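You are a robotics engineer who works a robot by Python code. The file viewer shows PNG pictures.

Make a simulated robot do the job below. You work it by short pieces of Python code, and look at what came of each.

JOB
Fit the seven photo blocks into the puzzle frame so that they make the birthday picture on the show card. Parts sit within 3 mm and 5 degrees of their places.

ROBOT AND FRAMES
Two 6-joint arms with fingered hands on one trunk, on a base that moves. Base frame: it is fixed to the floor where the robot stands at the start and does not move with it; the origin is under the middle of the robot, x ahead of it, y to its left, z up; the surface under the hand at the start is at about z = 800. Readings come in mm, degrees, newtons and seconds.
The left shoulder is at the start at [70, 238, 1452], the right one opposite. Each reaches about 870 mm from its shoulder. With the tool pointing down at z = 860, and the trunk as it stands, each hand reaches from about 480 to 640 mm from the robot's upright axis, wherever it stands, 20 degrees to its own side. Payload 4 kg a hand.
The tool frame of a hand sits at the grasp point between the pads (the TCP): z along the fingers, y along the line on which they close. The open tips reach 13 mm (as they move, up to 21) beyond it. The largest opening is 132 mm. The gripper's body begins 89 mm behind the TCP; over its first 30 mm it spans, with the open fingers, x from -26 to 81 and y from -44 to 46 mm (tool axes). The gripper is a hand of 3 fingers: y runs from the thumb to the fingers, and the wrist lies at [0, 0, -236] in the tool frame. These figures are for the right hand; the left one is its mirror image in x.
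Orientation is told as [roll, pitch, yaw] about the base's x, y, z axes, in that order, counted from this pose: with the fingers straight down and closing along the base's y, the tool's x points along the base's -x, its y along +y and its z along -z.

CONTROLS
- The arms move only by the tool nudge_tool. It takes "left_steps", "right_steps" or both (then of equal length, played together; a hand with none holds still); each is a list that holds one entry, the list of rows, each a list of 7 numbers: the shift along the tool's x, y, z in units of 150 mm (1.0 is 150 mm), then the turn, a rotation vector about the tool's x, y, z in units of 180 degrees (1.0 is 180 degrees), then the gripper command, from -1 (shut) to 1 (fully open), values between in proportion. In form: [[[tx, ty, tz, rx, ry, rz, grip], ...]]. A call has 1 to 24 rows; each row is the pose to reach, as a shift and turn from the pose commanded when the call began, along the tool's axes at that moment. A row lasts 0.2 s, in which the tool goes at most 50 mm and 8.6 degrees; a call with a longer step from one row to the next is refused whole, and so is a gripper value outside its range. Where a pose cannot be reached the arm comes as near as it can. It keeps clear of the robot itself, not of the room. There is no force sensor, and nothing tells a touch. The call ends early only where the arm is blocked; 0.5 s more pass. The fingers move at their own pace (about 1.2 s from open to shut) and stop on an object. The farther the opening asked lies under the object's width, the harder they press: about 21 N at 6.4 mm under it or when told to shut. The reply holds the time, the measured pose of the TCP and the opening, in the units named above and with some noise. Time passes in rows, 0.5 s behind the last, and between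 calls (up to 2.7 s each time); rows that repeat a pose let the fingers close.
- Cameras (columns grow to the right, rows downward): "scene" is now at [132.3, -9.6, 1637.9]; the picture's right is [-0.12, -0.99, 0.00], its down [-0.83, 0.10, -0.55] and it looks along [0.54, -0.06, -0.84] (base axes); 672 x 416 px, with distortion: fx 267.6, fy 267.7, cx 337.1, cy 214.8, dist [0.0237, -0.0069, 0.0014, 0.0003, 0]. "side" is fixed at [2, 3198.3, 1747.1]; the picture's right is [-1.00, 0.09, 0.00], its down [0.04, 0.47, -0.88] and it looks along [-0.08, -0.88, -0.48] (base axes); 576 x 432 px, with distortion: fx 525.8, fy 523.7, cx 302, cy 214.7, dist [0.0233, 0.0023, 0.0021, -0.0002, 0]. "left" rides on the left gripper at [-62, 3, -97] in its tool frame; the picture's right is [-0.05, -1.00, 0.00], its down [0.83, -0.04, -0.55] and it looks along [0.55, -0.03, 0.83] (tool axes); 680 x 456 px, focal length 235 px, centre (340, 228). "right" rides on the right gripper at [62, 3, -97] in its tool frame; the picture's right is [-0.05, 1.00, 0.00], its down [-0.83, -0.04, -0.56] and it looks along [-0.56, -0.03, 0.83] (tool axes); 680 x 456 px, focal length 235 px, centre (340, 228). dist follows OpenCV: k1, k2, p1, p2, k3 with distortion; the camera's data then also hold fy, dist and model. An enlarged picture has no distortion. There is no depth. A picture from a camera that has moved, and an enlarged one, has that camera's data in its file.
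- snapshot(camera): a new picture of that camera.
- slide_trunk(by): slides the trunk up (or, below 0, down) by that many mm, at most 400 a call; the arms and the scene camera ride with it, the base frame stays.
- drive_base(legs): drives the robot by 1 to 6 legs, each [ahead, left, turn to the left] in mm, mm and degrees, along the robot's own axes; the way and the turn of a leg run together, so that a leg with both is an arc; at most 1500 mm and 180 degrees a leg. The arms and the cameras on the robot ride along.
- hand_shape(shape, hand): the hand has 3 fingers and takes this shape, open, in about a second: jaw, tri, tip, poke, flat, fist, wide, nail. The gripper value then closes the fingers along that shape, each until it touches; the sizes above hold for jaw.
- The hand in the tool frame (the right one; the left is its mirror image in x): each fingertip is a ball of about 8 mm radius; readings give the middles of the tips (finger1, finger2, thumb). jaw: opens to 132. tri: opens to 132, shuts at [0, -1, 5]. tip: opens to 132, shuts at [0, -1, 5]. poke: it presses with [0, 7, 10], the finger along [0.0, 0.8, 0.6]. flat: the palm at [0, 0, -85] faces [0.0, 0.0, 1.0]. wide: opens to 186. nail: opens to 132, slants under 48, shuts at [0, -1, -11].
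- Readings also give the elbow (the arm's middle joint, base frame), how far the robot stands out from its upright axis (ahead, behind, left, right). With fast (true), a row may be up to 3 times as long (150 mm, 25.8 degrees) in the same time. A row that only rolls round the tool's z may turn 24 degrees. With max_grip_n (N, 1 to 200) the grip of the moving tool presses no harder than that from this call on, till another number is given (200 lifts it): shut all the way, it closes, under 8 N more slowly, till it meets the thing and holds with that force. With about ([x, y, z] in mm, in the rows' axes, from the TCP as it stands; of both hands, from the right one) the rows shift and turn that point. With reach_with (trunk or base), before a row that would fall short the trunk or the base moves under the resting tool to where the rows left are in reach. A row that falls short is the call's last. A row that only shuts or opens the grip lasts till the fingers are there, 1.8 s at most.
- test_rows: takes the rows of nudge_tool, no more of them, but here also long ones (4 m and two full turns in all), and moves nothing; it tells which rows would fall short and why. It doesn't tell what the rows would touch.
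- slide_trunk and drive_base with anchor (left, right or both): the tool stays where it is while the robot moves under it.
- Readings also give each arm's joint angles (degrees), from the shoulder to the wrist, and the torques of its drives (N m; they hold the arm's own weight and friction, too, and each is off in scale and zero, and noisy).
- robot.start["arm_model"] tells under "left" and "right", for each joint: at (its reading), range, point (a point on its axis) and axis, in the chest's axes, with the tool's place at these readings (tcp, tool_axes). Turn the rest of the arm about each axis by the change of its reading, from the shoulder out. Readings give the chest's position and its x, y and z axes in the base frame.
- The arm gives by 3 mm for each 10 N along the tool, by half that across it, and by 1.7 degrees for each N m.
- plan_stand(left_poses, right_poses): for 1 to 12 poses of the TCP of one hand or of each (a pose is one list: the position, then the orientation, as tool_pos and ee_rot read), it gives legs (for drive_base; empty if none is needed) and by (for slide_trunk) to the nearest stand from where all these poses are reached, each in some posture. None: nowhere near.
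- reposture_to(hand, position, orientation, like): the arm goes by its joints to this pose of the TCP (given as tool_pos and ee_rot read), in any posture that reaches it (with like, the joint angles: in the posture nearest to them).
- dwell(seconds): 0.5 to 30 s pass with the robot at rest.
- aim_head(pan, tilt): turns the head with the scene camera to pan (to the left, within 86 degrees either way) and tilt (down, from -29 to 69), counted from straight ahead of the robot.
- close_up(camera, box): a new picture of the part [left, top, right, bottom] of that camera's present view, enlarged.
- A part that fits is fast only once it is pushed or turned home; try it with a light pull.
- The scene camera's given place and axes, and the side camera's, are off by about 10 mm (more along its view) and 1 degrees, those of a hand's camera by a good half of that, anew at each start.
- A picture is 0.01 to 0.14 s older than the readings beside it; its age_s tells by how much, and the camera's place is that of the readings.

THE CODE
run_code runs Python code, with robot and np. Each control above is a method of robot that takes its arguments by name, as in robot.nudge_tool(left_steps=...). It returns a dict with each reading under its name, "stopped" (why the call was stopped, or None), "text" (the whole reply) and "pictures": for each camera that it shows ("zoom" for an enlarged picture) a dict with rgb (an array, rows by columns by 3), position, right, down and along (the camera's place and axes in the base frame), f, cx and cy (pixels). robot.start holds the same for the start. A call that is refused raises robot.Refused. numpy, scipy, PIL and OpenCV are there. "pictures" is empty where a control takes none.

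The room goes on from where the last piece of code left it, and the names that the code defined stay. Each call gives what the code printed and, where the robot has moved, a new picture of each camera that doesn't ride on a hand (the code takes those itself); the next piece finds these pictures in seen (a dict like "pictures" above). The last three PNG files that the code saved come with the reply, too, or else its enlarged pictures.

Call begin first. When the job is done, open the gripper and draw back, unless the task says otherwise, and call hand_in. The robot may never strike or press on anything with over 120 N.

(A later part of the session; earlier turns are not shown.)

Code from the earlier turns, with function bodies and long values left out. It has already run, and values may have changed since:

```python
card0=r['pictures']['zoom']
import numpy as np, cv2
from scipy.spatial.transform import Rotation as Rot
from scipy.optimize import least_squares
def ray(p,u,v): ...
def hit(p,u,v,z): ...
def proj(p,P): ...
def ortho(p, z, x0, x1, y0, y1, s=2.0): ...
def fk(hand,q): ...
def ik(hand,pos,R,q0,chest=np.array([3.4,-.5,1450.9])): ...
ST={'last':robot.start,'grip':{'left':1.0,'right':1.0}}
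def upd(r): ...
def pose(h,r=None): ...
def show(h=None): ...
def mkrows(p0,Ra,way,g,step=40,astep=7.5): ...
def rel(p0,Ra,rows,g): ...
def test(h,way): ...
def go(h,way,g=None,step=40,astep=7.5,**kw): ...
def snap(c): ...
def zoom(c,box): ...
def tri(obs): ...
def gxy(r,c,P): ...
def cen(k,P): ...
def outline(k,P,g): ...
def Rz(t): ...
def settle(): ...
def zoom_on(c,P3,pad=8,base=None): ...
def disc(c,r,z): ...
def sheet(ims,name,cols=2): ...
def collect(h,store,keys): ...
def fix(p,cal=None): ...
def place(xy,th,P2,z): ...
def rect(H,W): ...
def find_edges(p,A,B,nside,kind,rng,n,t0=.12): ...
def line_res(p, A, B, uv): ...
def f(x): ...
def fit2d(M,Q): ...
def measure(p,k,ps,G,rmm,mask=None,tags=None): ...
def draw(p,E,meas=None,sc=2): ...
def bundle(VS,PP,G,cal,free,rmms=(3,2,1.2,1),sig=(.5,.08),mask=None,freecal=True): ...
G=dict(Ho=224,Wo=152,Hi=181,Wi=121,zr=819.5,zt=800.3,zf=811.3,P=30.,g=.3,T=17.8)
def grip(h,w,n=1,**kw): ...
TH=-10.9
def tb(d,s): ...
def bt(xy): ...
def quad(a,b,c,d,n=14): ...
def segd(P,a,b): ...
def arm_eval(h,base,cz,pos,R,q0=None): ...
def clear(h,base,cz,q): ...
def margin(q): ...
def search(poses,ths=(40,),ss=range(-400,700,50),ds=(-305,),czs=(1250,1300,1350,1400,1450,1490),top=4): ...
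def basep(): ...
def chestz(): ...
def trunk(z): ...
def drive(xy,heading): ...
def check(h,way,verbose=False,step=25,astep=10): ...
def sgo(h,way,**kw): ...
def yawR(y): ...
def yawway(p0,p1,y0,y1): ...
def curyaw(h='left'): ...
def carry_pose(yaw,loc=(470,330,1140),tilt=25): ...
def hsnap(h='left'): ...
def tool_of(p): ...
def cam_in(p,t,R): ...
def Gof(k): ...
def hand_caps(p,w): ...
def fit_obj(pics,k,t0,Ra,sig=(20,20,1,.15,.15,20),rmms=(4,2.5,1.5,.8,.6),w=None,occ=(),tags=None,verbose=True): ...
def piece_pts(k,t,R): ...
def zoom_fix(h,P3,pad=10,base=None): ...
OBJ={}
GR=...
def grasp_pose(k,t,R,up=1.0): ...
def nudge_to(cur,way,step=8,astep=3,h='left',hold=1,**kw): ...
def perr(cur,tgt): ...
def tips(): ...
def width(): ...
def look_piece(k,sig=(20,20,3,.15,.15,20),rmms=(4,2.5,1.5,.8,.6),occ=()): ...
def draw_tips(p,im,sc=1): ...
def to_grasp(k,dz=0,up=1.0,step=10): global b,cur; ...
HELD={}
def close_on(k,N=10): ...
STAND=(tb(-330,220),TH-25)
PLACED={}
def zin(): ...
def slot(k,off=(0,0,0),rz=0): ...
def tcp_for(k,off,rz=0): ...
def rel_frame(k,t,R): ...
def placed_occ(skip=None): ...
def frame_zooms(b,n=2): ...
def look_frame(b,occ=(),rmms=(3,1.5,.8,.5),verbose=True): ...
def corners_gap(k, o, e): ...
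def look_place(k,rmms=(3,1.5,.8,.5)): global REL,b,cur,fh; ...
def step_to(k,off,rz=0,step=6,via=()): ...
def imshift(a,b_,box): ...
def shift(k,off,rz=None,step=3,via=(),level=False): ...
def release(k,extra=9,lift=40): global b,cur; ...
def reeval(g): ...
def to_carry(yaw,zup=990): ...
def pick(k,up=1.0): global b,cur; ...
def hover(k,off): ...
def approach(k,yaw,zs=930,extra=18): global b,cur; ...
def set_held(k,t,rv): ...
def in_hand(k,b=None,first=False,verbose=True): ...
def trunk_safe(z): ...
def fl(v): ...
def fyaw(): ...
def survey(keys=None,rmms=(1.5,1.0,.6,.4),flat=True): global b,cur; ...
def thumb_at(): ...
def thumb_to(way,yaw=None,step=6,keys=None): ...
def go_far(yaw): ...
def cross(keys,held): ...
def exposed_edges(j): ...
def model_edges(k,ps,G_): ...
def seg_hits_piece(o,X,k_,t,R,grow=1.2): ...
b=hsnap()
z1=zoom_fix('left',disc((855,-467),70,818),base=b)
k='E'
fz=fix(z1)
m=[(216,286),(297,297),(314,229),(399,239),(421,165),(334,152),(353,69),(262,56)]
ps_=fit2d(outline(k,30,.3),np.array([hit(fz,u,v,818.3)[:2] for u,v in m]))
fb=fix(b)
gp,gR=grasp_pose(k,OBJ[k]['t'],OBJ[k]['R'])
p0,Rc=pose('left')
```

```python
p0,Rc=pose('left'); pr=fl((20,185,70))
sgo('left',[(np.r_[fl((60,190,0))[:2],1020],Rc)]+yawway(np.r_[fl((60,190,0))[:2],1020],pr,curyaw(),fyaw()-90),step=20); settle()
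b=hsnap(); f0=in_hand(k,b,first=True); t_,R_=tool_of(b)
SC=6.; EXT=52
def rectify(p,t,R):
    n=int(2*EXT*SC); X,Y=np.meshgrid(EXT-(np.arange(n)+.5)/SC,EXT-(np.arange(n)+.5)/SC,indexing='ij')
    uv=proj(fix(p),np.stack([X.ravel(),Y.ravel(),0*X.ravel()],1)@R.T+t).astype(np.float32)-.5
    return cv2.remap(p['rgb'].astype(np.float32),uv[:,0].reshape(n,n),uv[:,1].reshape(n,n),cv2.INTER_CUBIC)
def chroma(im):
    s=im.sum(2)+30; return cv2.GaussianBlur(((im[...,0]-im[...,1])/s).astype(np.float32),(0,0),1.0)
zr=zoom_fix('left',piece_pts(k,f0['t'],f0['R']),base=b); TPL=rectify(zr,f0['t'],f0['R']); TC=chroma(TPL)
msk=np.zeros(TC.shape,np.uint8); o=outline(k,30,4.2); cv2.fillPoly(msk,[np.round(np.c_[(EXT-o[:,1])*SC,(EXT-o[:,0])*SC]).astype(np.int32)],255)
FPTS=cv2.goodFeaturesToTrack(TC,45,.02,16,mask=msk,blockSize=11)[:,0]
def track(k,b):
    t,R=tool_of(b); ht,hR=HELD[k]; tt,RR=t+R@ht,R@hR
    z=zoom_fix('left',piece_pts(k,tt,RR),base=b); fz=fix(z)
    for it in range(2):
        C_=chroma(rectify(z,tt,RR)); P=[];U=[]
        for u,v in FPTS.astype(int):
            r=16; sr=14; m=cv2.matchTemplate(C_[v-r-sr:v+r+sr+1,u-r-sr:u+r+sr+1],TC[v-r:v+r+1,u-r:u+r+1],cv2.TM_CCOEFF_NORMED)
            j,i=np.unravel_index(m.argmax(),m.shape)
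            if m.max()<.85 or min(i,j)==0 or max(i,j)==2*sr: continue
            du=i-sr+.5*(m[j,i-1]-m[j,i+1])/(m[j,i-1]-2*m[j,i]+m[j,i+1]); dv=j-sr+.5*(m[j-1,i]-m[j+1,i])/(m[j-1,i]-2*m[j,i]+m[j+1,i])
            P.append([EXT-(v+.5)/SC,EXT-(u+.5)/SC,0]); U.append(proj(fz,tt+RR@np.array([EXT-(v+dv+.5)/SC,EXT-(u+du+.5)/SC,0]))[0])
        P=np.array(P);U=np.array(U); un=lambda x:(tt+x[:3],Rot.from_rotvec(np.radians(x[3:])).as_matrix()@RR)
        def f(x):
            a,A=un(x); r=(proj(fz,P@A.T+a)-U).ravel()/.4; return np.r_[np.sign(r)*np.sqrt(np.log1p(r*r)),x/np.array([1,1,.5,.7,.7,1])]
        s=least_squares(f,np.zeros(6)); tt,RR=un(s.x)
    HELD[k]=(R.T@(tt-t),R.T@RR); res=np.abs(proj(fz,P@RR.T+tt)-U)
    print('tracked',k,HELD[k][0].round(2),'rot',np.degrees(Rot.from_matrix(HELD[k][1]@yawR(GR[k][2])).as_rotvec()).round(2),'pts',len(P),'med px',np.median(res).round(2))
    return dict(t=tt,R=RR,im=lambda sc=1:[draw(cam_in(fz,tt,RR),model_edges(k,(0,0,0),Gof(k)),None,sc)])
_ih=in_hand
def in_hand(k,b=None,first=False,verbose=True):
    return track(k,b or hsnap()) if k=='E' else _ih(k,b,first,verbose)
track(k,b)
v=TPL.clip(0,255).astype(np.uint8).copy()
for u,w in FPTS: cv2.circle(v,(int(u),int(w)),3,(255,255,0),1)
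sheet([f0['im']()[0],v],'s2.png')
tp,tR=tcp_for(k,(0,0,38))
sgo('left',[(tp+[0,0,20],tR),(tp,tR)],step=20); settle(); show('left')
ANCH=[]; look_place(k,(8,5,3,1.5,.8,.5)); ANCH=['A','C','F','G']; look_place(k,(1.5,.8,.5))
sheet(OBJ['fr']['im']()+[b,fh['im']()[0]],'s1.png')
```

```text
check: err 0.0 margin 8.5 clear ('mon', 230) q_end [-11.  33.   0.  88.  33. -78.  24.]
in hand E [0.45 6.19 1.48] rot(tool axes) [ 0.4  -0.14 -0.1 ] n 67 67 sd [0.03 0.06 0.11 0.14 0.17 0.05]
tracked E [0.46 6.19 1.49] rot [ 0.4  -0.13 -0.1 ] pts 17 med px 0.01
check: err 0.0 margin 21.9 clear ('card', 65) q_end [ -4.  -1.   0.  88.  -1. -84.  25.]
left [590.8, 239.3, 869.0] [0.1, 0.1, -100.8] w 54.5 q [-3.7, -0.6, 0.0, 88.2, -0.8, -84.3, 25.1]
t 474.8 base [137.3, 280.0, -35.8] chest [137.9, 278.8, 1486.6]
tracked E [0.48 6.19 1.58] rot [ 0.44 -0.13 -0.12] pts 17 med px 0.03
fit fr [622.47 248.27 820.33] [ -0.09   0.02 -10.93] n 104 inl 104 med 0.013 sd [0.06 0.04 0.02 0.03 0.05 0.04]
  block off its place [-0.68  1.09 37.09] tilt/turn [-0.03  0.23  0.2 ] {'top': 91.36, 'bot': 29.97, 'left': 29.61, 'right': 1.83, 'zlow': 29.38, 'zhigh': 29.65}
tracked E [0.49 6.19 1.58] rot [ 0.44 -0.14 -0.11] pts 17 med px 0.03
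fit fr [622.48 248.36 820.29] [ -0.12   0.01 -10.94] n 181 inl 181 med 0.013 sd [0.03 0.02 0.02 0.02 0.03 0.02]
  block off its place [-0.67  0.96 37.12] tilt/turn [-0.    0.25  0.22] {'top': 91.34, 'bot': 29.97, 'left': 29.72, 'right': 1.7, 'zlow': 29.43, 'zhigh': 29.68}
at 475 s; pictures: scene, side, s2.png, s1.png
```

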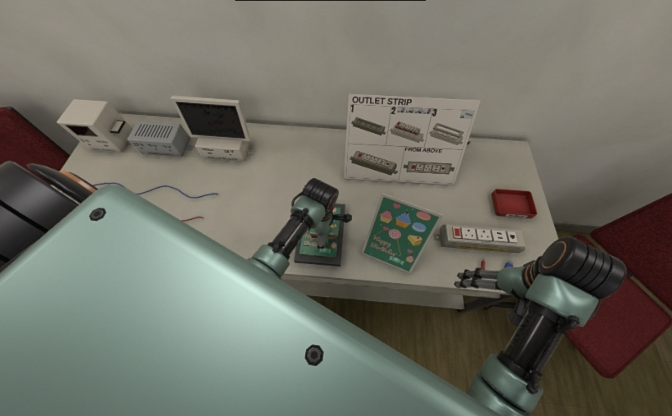

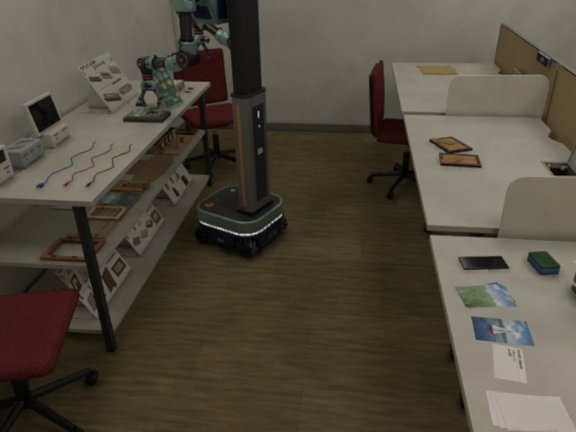

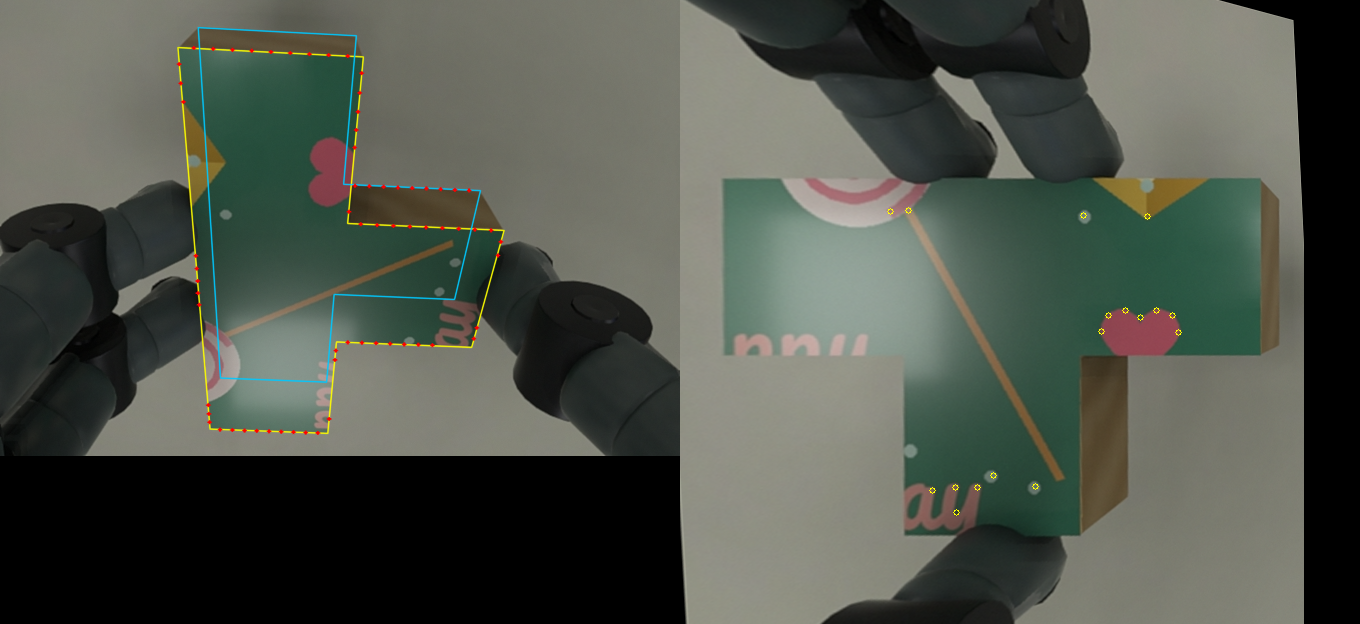

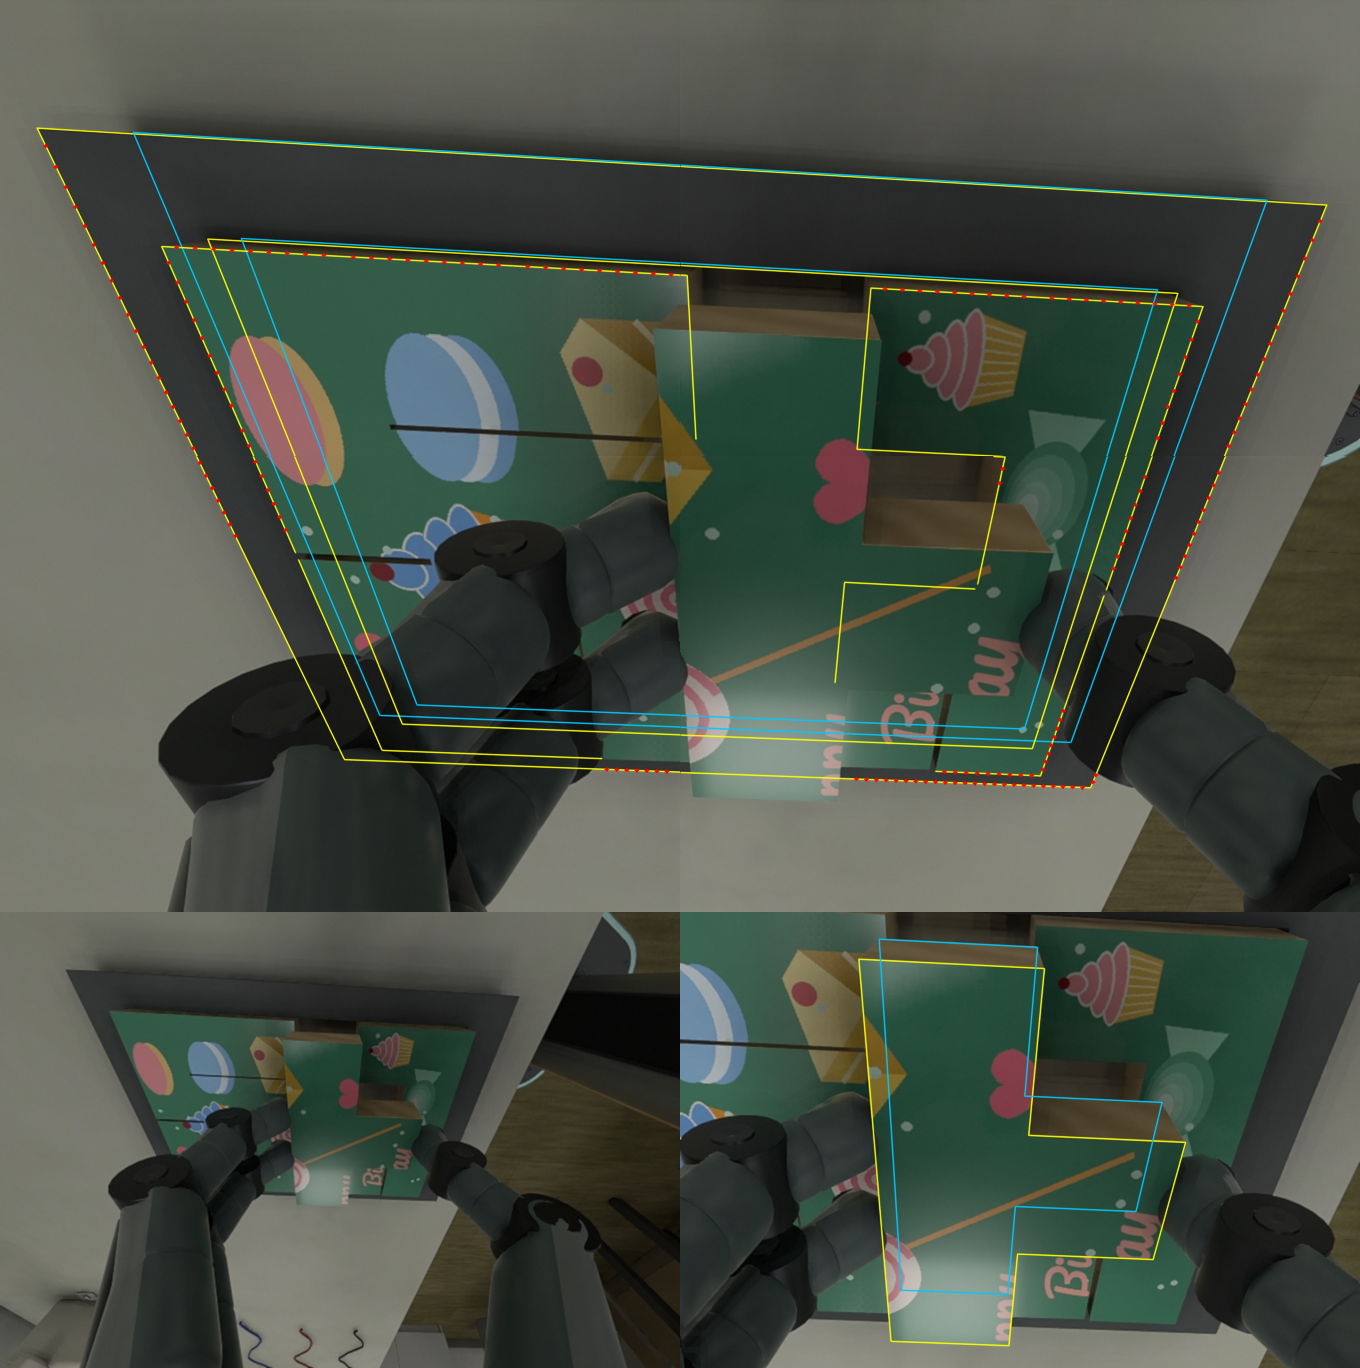

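```python
def poly_of(j): v=PLACED[j]; return place(cen(j,30)+v[:2],v[2],outline(j,30,G['g']),0)[:,:2]
def gapsE():
    o,e=REL; R=Rot.from_euler('xyz',e,degrees=True).as_matrix(); ol=outline('E',30,G['g'])
    P=(np.c_[ol,np.full(len(ol),-G['T'])]@R.T+np.r_[cen('E',30),zin()]+o)[:,:2]
    S=np.concatenate([np.linspace(P[i],P[(i+1)%len(P)],40) for i in range(len(P))]); out={}
    for j in 'BCDFG':
        Q=poly_of(j).astype(np.float32); out[j]=round(min(-cv2.pointPolygonTest(Q,(float(a),float(c)),True) for a,c in S),2)
    out['wall']=round(float(G['Wi']/2+P[:,1].min()),2); print('  gaps',out); return min(out.values())
TGT=(0.2,0.08)
shift(k,(*TGT,23),rz=0,step=5,level=True); gapsE()
shift(k,(*TGT,20.3),rz=0,step=1.5); g_=gapsE()
for i in range(3):
    if g_>.45: break
    shift(k,(*TGT,20.3 if i%2 else 19.8),rz=0,step=1.5); g_=gapsE()
sheet([b,fh['im']()[0],zoom('scene',[290,195,360,270])],'s1.png')
```

```text
tracked E [0.48 6.19 1.58] rot [ 0.44 -0.15 -0.11] pts 17 med px 0.02
fit fr [622.16 248.79 819.11] [ -0.04  -0.   -11.  ] n 78 inl 78 med 0.006 sd [0.09 0.16 0.04 0.05 0.06 0.04]
  block off its place [-0.38 -0.69 22.83] tilt/turn [ 0.07 -0.2   0.19] {'top': 90.93, 'bot': 30.41, 'left': 31.37, 'right': 0.07, 'zlow': 15.08, 'zhigh': 15.37}
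  gaps {'B': 2.3, 'C': 1.57, 'D': 1.47, 'F': 0.63, 'G': -0.1, 'wall': 0.07}
tracked E [0.48 6.19 1.57] rot [ 0.43 -0.16 -0.11] pts 17 med px 0.02
fit fr [622.91 248.34 820.2 ] [ -0.07  -0.04 -11.  ] n 197 inl 197 med 0.014 sd [0.04 0.02 0.02 0.01 0.03 0.02]
  block off its place [ 1.09  0.75 19.81] tilt/turn [ 0.04 -0.21  0.21] {'top': 89.46, 'bot': 31.87, 'left': 29.93, 'right': 1.51, 'zlow': 12.06, 'zhigh': 12.32}
  gaps {'B': 0.83, 'C': 0.09, 'D': 0.05, 'F': 0.18, 'G': 1.33, 'wall': 1.51}
tracked E [0.48 6.19 1.58] rot [ 0.43 -0.14 -0.11] pts 17 med px 0.02
fit fr [624.31 249.14 818.86] [ -0.06  -0.02 -11.07] n 93 inl 93 med 0.006 sd [0.07 0.14 0.04 0.05 0.05 0.04]
  block off its place [-0.12  0.13 19.77] tilt/turn [ 0.09 -0.15 -0.31] {'top': 90.6, 'bot': 30.62, 'left': 30.58, 'right': 0.8, 'zlow': 12.05, 'zhigh': 12.3}
  gaps {'B': 2.02, 'C': 1.55, 'D': 0.59, 'F': 0.71, 'G': 0.9, 'wall': 0.8}
at 479 s; pictures: scene, side, s1.png
```

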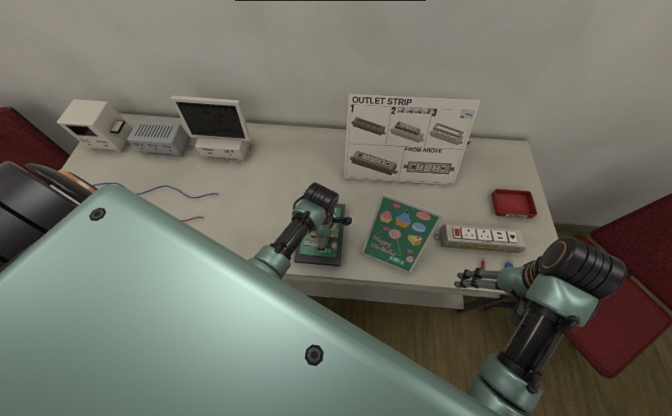

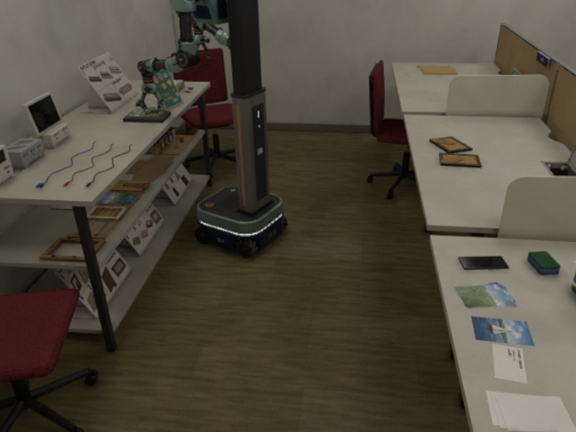

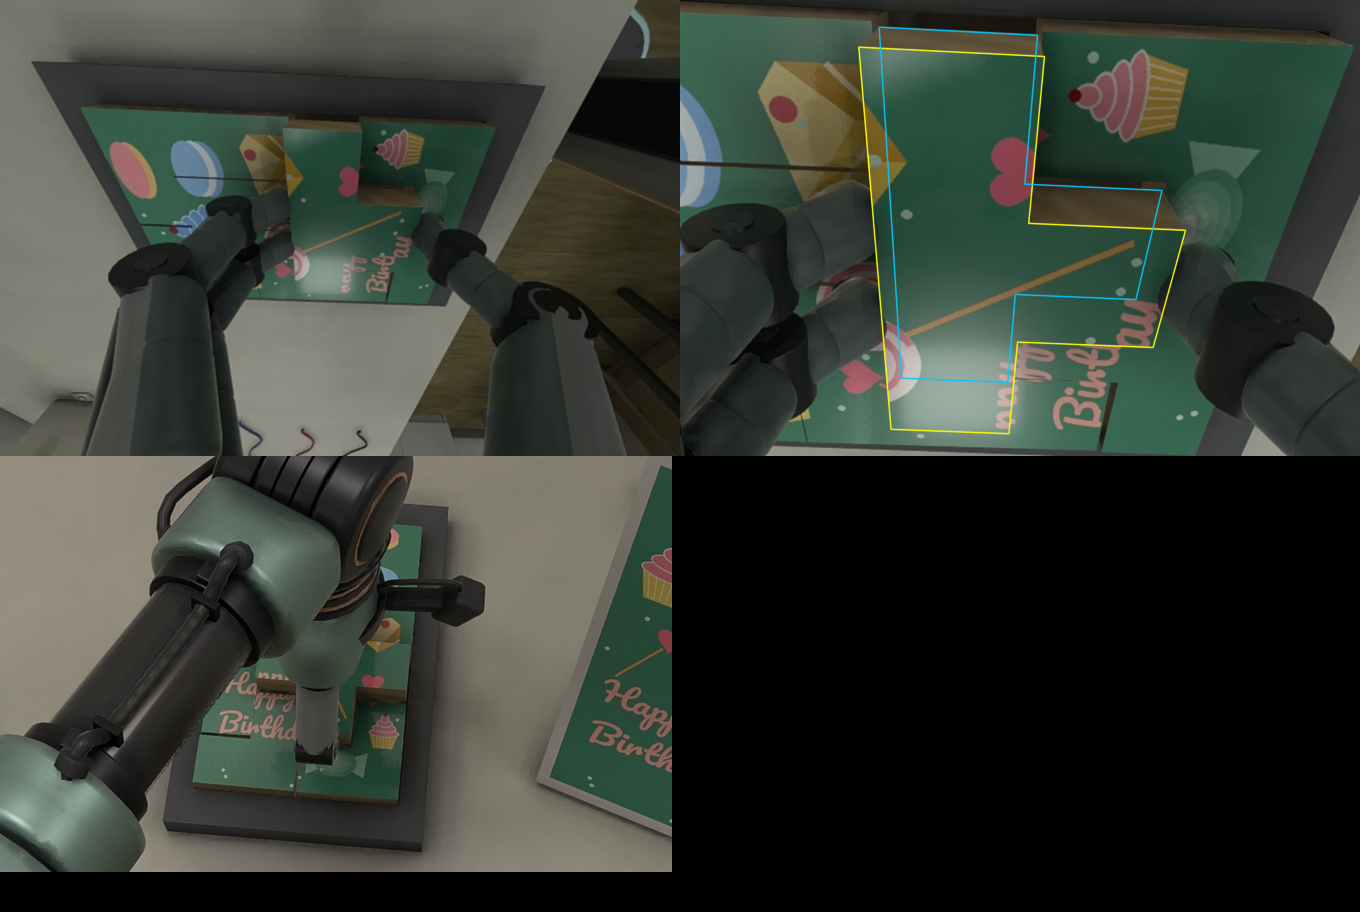

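```python
ims0=OBJ['fr']['im']()
look_place(k,(3,3,2,2,1.2,.8,.5)); gapsE()
sheet(ims0+OBJ['fr']['im'](),'s1.png')
```

```text
tracked E [0.48 6.19 1.57] rot [ 0.43 -0.16 -0.11] pts 17 med px 0.02
fit fr [624.31 249.08 818.89] [ -0.04  -0.03 -11.09] n 191 inl 191 med 0.012 sd [0.04 0.02 0.02 0.01 0.03 0.02]
  block off its place [-0.12  0.19 19.77] tilt/turn [ 0.05 -0.15 -0.29] {'top': 90.61, 'bot': 30.62, 'left': 30.53, 'right': 0.86, 'zlow': 12.06, 'zhigh': 12.26}
  gaps {'B': 2.03, 'C': 1.55, 'D': 0.54, 'F': 0.66, 'G': 0.95, 'wall': 0.86}
at 479 s; pictures: s1.png
```

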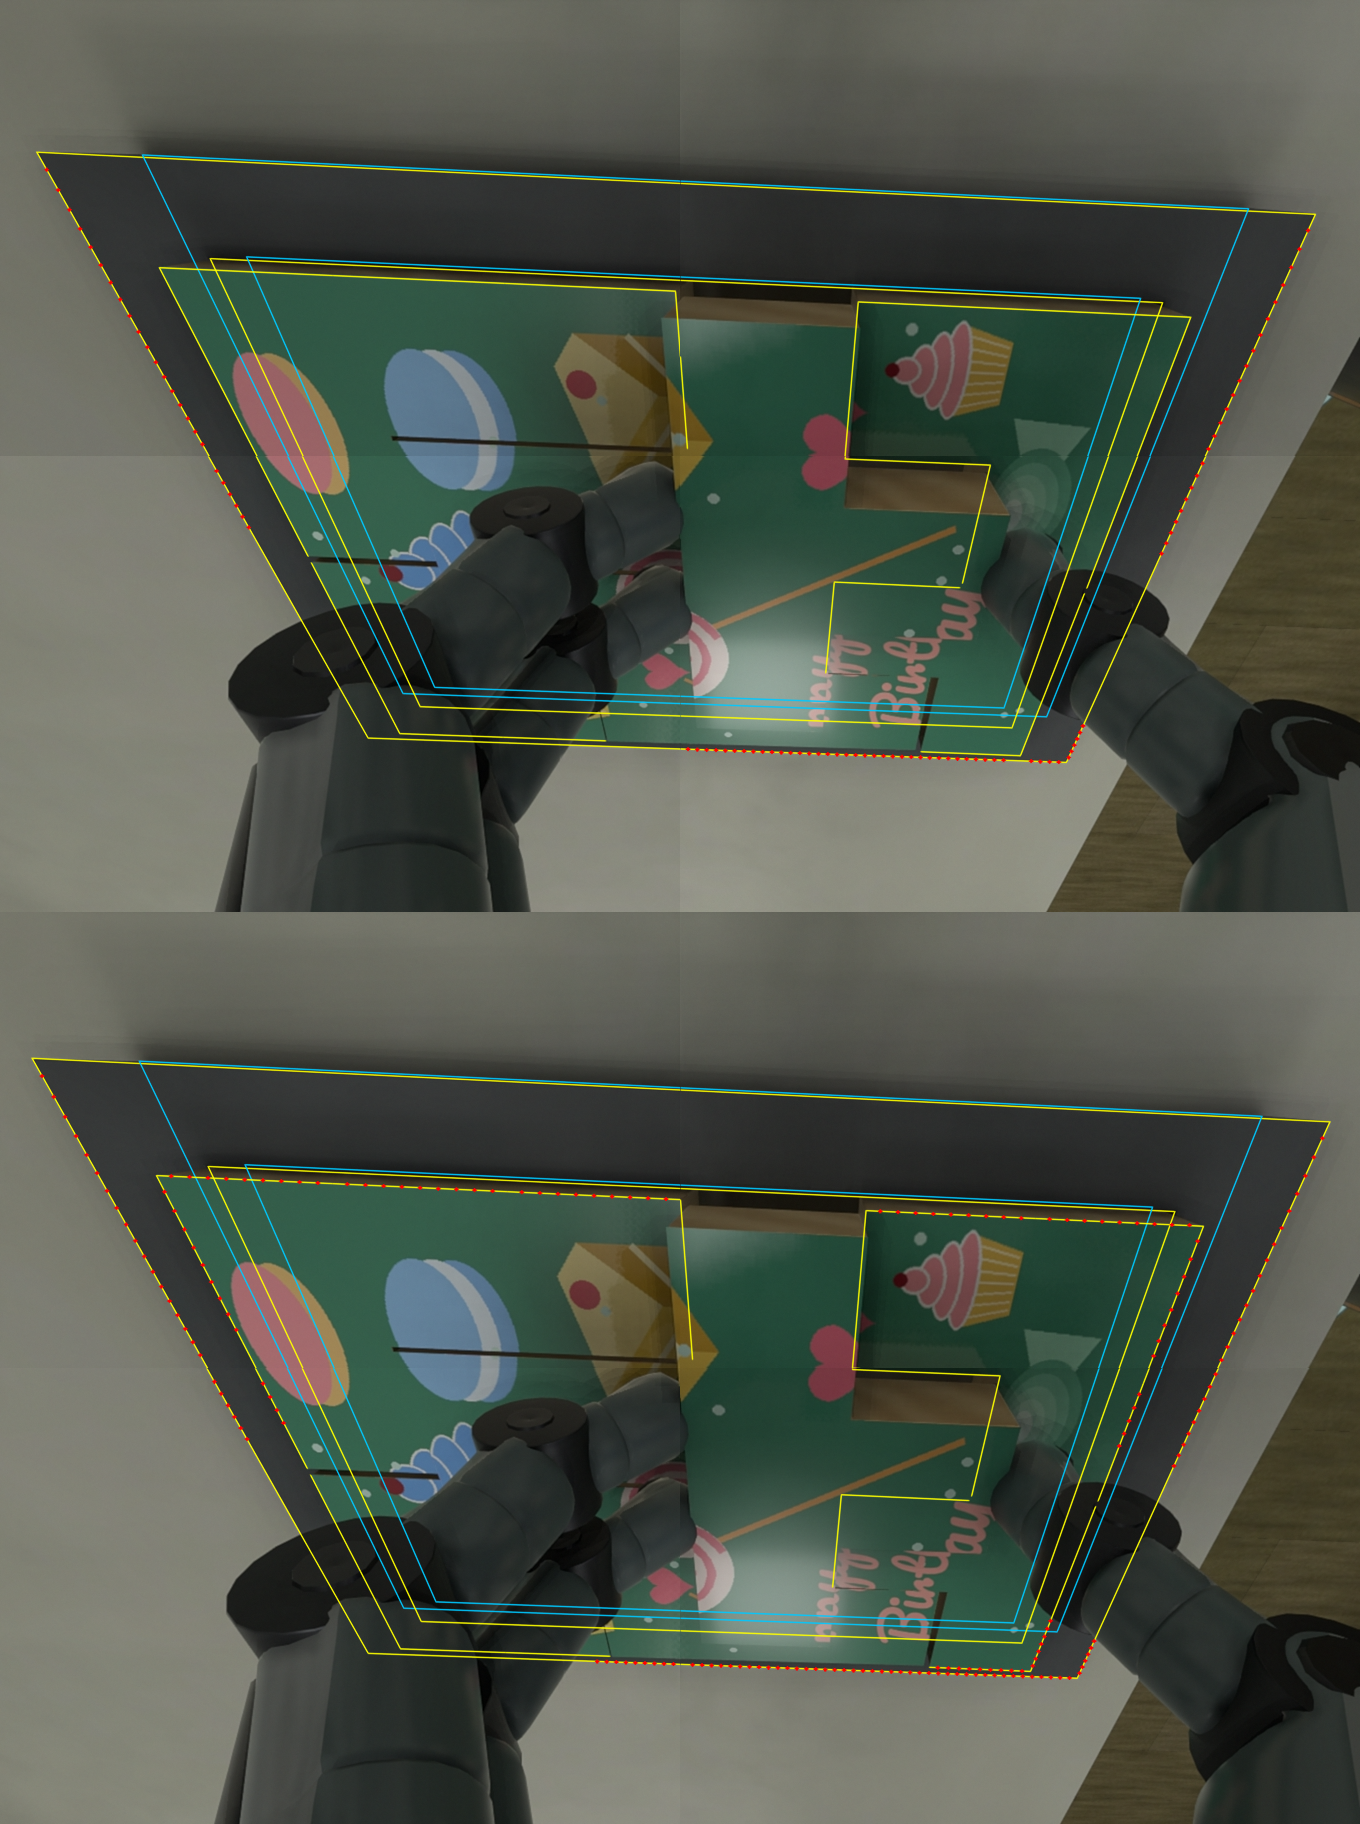

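```python
shift(k,(0.0,0.15,16.8),step=1); gapsE(); print(ST['last']['left_joint torques'])
assert REL[0][2]<17.7 and abs(REL[1][:2]).max()<.7
shift(k,(0.1,0.12,13.9),step=1); gapsE(); print(ST['last']['left_joint torques'])
sheet([b,fh['im']()[0],zoom('scene',[290,195,360,270]),zoom('side',[110,90,206,130])],'s1.png')
```

```text
tracked E [0.47 6.19 1.57] rot [ 0.43 -0.17 -0.11] pts 17 med px 0.02
fit fr [621.87 248.15 820.35] [ -0.03   0.11 -10.93] n 217 inl 216 med 0.017 sd [0.04 0.02 0.02 0.01 0.03 0.02]
  block off its place [-0.47  0.55 17.67] tilt/turn [ 0.05 -0.17 -0.31] {'top': 90.94, 'bot': 30.28, 'left': 30.17, 'right': 1.21, 'zlow': 9.95, 'zhigh': 10.18}
  gaps {'B': 2.37, 'C': 1.9, 'D': 0.18, 'F': 0.3, 'G': 0.73, 'wall': 1.21}
[6.49, 0.54, -0.97, 5.87, 0.01, 0.12, 0.1]
tracked E [0.47 6.19 1.57] rot [ 0.44 -0.16 -0.11] pts 17 med px 0.03
fit fr [623.4  248.48 819.68] [  0.     0.03 -10.88] n 154 inl 154 med 0.013 sd [0.05 0.03 0.02 0.02 0.04 0.02]
  block off its place [ 0.84 -0.16 14.02] tilt/turn [ 0.06 -0.15 -0.29] {'top': 89.66, 'bot': 31.59, 'left': 30.88, 'right': 0.51, 'zlow': 6.31, 'zhigh': 6.53}
  gaps {'B': 1.06, 'C': 0.59, 'D': 0.58, 'F': 1.0, 'G': 0.6, 'wall': 0.51}
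[6.39, 0.18, -0.85, 5.9, 0.01, 0.13, 0.1]
at 482 s; pictures: scene, side, s1.png
```

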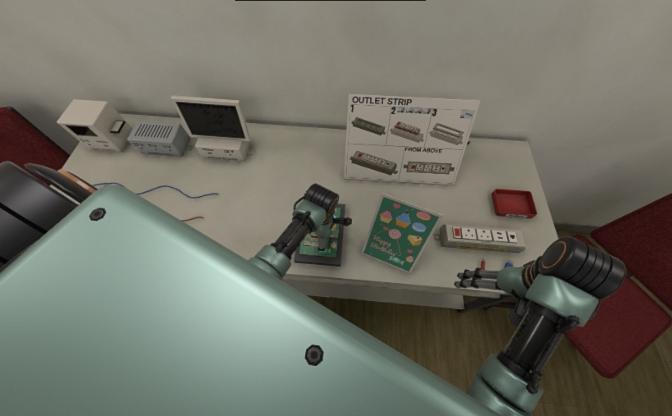

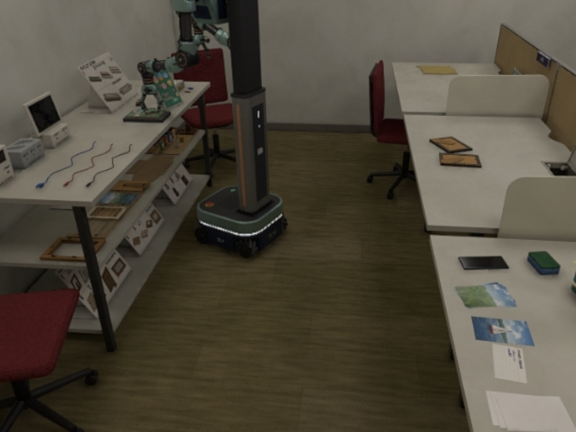

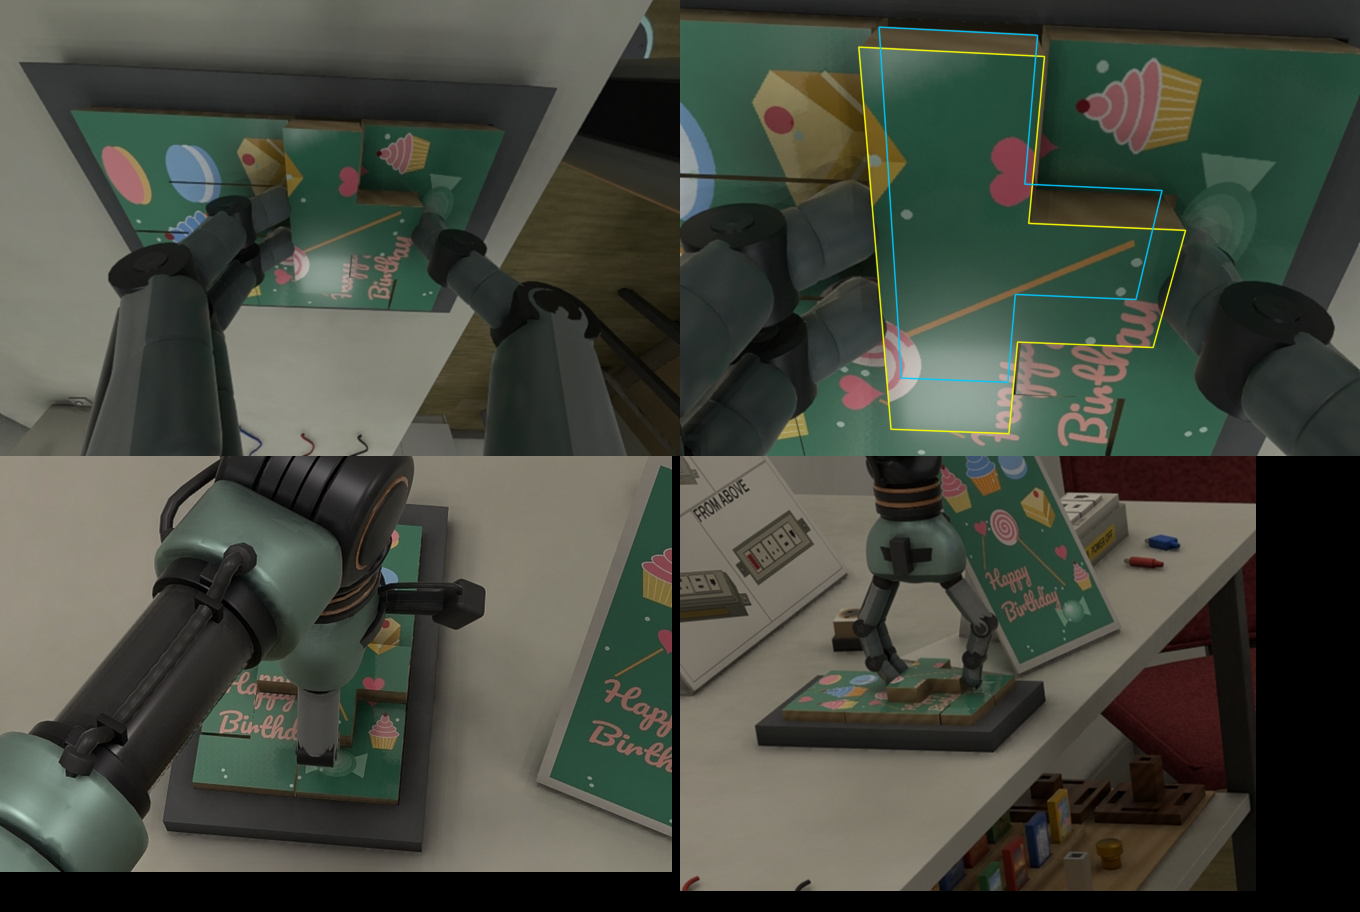

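```python
shift(k,REL[0]+np.array([-0.2,0.45,-0.6]),step=1); gapsE(); print(ST['last']['left_joint torques'])
r=grip('left',0,n=3,max_grip_n=3); settle(); print(ST['last']['left_grip_width'])
look_place(k,(3,2,1.2,.8,.5)); gapsE()
```

```text
tracked E [0.47 6.19 1.57] rot [ 0.44 -0.16 -0.12] pts 17 med px 0.02
fit fr [622.8  248.34 820.48] [ -0.05   0.05 -10.85] n 188 inl 188 med 0.011 sd [0.04 0.02 0.02 0.01 0.03 0.02]
  block off its place [ 0.41  0.31 13.03] tilt/turn [ 0.06 -0.13 -0.29] {'top': 90.09, 'bot': 31.15, 'left': 30.41, 'right': 0.99, 'zlow': 5.33, 'zhigh': 5.53}
  gaps {'B': 1.5, 'C': 1.03, 'D': 0.42, 'F': 0.53, 'G': 1.07, 'wall': 0.99}
[6.47, 0.37, -0.82, 5.74, 0.01, 0.12, 0.11]
55.7
tracked E [0.31 6.18 1.93] rot [ 0.58  2.34 -0.05] pts 17 med px 0.04
fit fr [622.75 248.31 820.52] [ -0.04   0.06 -10.86] n 164 inl 164 med 0.011 sd [0.05 0.02 0.02 0.02 0.04 0.02]
  block off its place [ 0.28 -0.28 12.82] tilt/turn [ 2.54 -0.04 -0.33] {'top': 90.22, 'bot': 30.98, 'left': 30.25, 'right': 1.21, 'zlow': 3.25, 'zhigh': 7.24}
  gaps {'B': 1.65, 'C': 1.2, 'D': 0.27, 'F': 0.35, 'G': 1.29, 'wall': 1.21}
at 485 s; pictures: scene, side, 1338_zoom.png, 1339_zoom.png, 1340_zoom.png
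```

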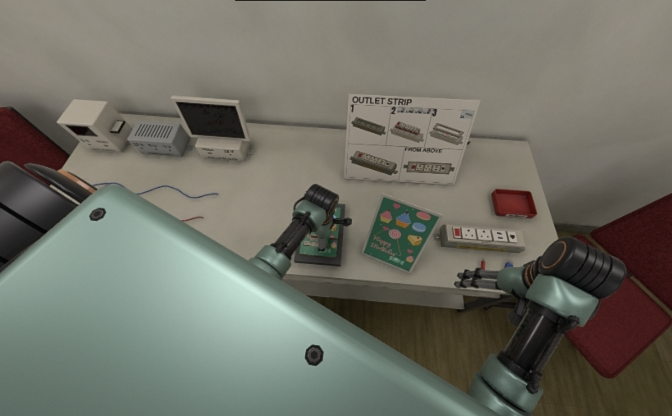

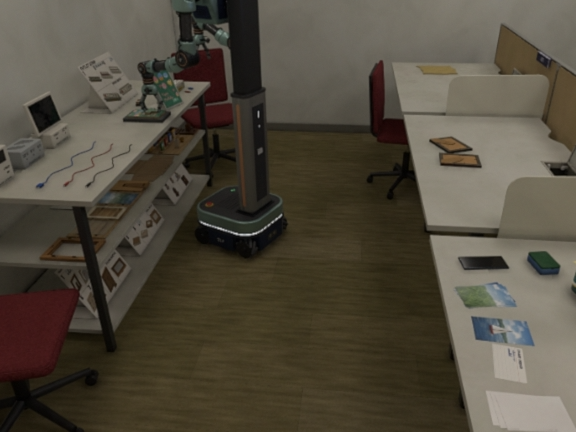

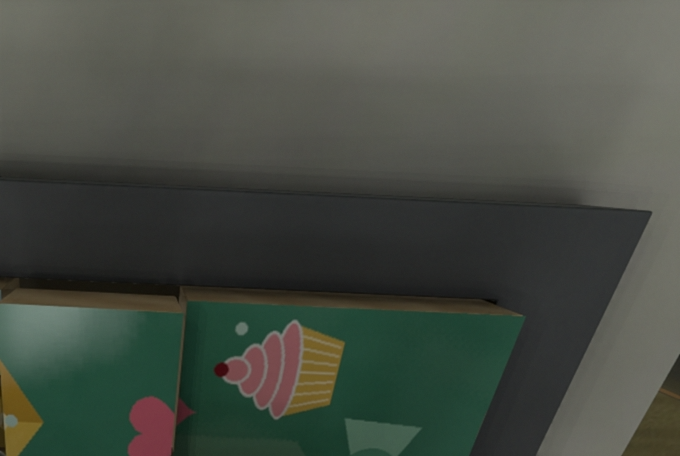

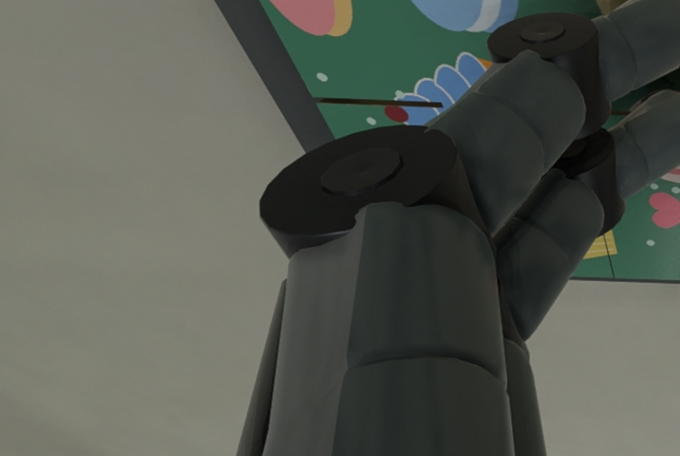

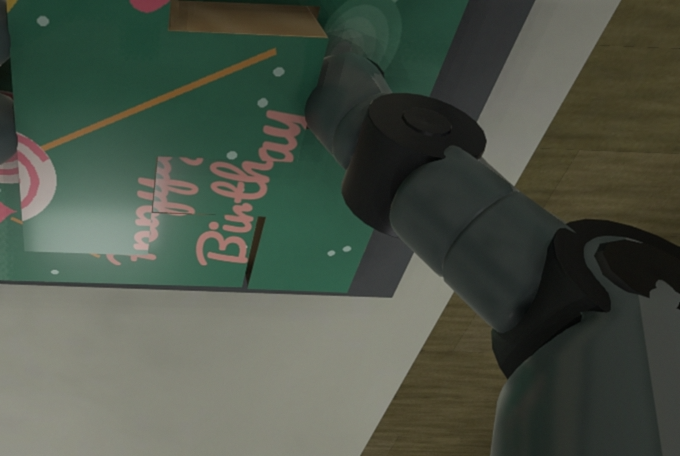

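```python
grip('left',GR[k][3]+10); settle()
b=hsnap(); cur=tool_of(b); b_rel=b
nudge_to(cur,[(cur[0]+[0,0,14],cur[1]),(cur[0]+[0,0,45],cur[1])],step=9)
grip('left',132,max_grip_n=10); settle()
b=hsnap()
sheet([b_rel,b,zoom('scene',[290,195,360,270]),zoom('side',[110,90,206,130])],'s1.png')
```

```text
at 490 s; pictures: scene, side, s1.png
```

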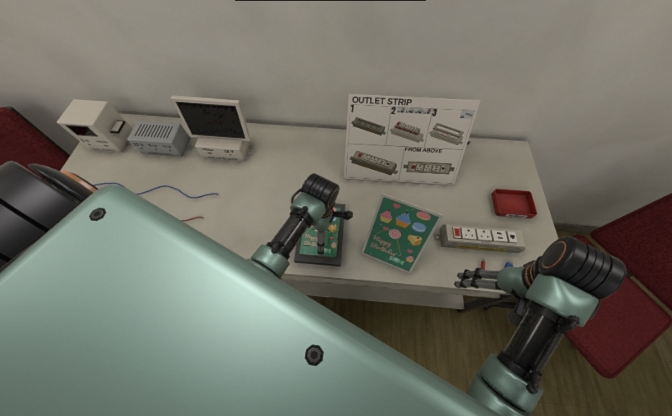

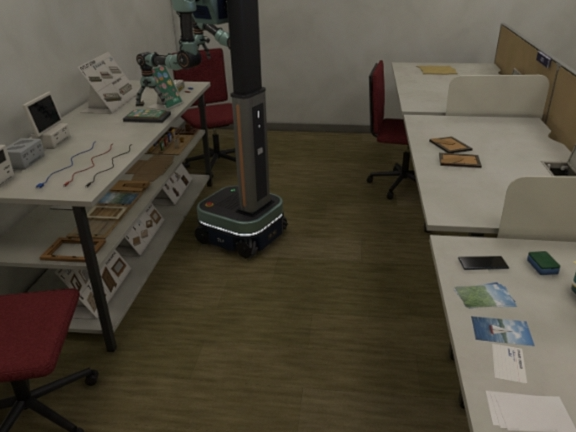

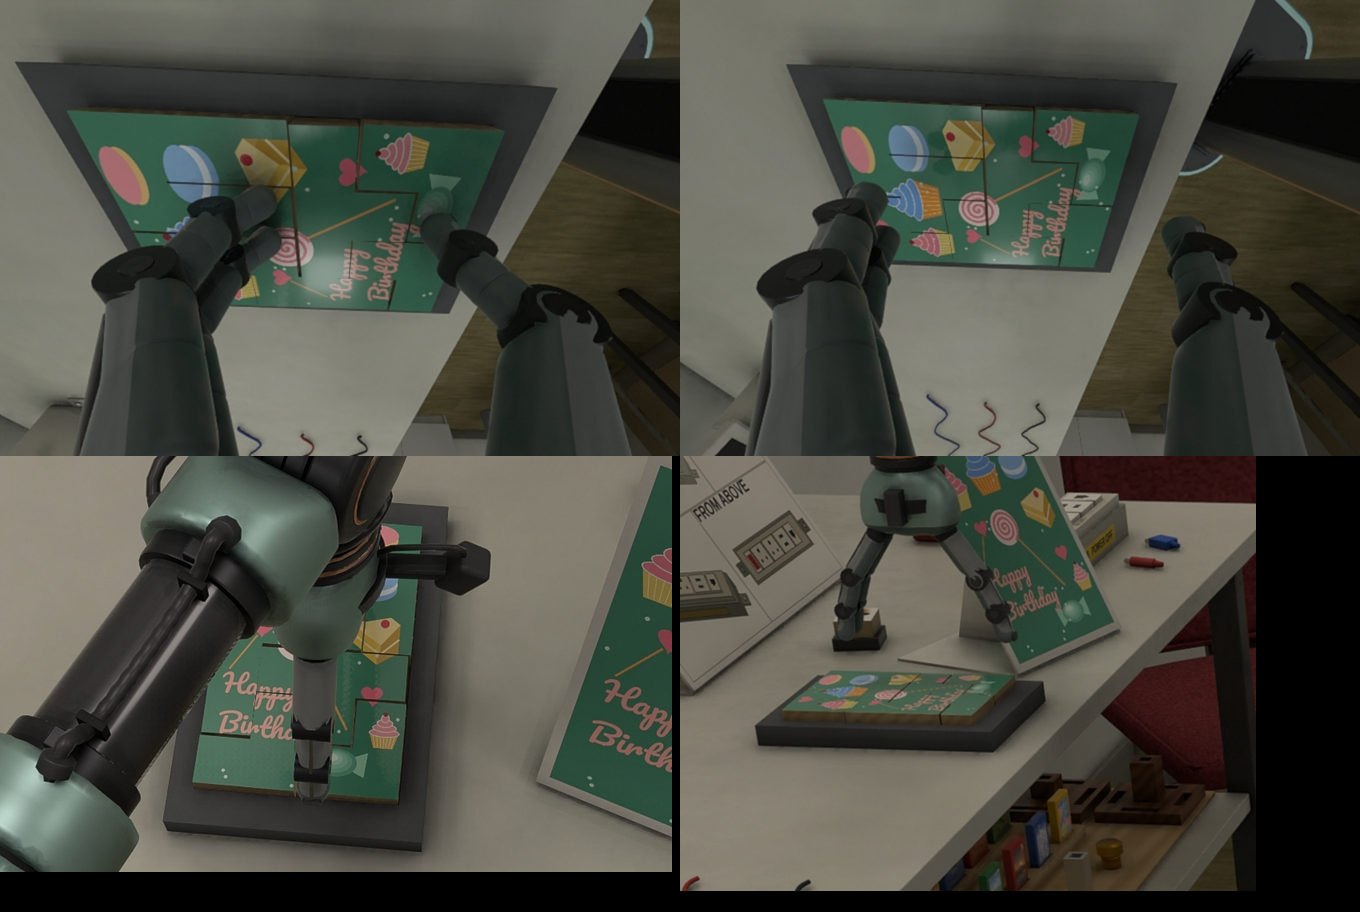

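```python
PLACED['E']=np.array([0.,-.3,0]); ANCH=[]
p0,Rc=pose('left')
sgo('left',[(fl((0,0,95)),Rc)],step=20); settle()
survey(); print('with height and tilt free'); keep={j:v.copy() for j,v in PLACED.items()}; survey(flat=False); PLACED.update(keep)
print('frame',OBJ['fr']['t'].round(1),OBJ['fr']['e'].round(2))
sgo('left',yawway(pose('left')[0],fl((-5,0,105)),curyaw(),fyaw()-180),step=20); settle()
survey(); print('with height and tilt free'); keep={j:v.copy() for j,v in PLACED.items()}; survey(flat=False); PLACED.update(keep)
F=OBJ['fr']; z=zoom_fix('left',np.c_[rect(224,152),np.zeros(4)]@F['R'].T+F['t'],base=b)
top=ortho(cam_in(fix(z),F['t'],F['R']),zin(),-115,115,-80,80,3.5)
src=np.float32([(452,85),(895,238),(787,763),(413,615)])/2; dst=np.float32([(70,87),(490,87),(490,717),(70,717)])
cardim=cv2.warpPerspective(card0['rgb'].astype(np.uint8),cv2.getPerspectiveTransform(src,dst),(560,805),flags=cv2.INTER_CUBIC)
sheet([top,cardim],'s1.png')
```

```text
check: err 0.0 margin 22.6 clear ('card', 75) q_end [ -1.   3.   0.  94.   3. -92.  25.]
  A off [ 0.88  0.7  -0.01] rot [0.   0.   0.04] n 54 54 sd [0.04 0.04 0.07]
  B off [1.44 0.06 0.01] rot [ 0.   -0.   -0.05] n 37 37 sd [0.03 0.03 0.08]
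  C off [ 0.85 -0.47  0.03] rot [ 0.   -0.    0.03] n 71 71 sd [0.04 0.02 0.04]
  D off [1.1  0.57 0.01] rot [0.   0.   0.51] n 61 61 sd [0.03 0.04 0.05]
  F off [-0.58  0.69  0.  ] rot [-0.    0.   -0.36] n 61 59 sd [0.03 0.04 0.06]
  G off [-0.76 -0.22  0.01] rot [ 0.    0.   -0.13] n 72 72 sd [0.03 0.02 0.05]
  E off [-0.04  0.83 -0.01] rot [-0.    0.    0.72] n 56 54 sd [0.02 0.03 0.05]
with height and tilt free
  A off [ 1.02  0.82 -0.25] rot [0.27 0.21 0.21] n 54 54 sd [0.11 0.09 0.12]
  B off [1.41 0.06 0.06] rot [0.25 0.26 0.  ] n 40 38 sd [0.04 0.1  0.12]
  C off [ 0.74 -0.5   0.19] rot [ 0.06 -0.1   0.01] n 72 72 sd [0.07 0.03 0.04]
  D off [ 1.09  0.56 -0.01] rot [0.1  0.06 0.54] n 62 62 sd [0.04 0.09 0.1 ]
  F off [-0.6   0.7  -0.01] rot [-0.    0.04 -0.35] n 61 60 sd [0.08 0.14 0.07]
  G off [-0.79 -0.22 -0.06] rot [ 0.12  0.15 -0.14] n 72 72 sd [0.06 0.04 0.06]
  E off [-0.1   0.84 -0.43] rot [-0.37  0.6   0.73] n 56 55 sd [0.03 0.04 0.06]
frame [622.8 248.5 820.1] [  0.01   0.03 -10.95]
check: err 0.0 margin 20.5 clear ('card', 74) q_end [ -2.   3.   0.  96.   3. -94. -65.]
  A off [0.9  0.64 0.01] rot [0.   0.   0.02] n 54 53 sd [0.05 0.03 0.07]
  B off [1.41 0.   0.01] rot [ 0.   0.  -0.1] n 40 38 sd [0.04 0.03 0.09]
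  C off [ 0.87 -0.56  0.05] rot [-0.   -0.    0.01] n 71 71 sd [0.05 0.03 0.05]
  D off [0.97 0.54 0.  ] rot [0.   0.   0.47] n 62 60 sd [0.03 0.03 0.05]
  F off [-0.66  0.65  0.01] rot [ 0.    0.   -0.36] n 59 56 sd [0.03 0.03 0.06]
  G off [-0.85 -0.28  0.03] rot [-0.   -0.   -0.17] n 72 72 sd [0.02 0.02 0.05]
  E off [-0.1   0.74  0.  ] rot [-0.   -0.    0.68] n 58 58 sd [0.03 0.03 0.05]
with height and tilt free
  A off [0.78 0.6  0.23] rot [0.13 0.18 0.16] n 52 52 sd [0.13 0.04 0.11]
  B off [1.24 0.04 0.32] rot [ 0.02  0.26 -0.1 ] n 40 38 sd [0.15 0.05 0.11]
  C off [ 0.51 -0.43  0.58] rot [-0.03  0.1  -0.04] n 70 70 sd [0.1  0.05 0.06]
  D off [0.95 0.44 0.29] rot [0.22 0.41 0.63] n 61 60 sd [0.05 0.06 0.09]
  F off [-0.62  0.66  0.08] rot [-0.01  0.39 -0.32] n 59 56 sd [0.04 0.04 0.08]
  G off [-0.82 -0.22  0.28] rot [ 0.01  0.14 -0.18] n 72 72 sd [0.03 0.03 0.05]
  E off [-0.07  0.77 -0.12] rot [-0.1  -0.42  0.68] n 60 60 sd [0.04 0.04 0.05]
at 495 s; pictures: scene, side, s1.png
```

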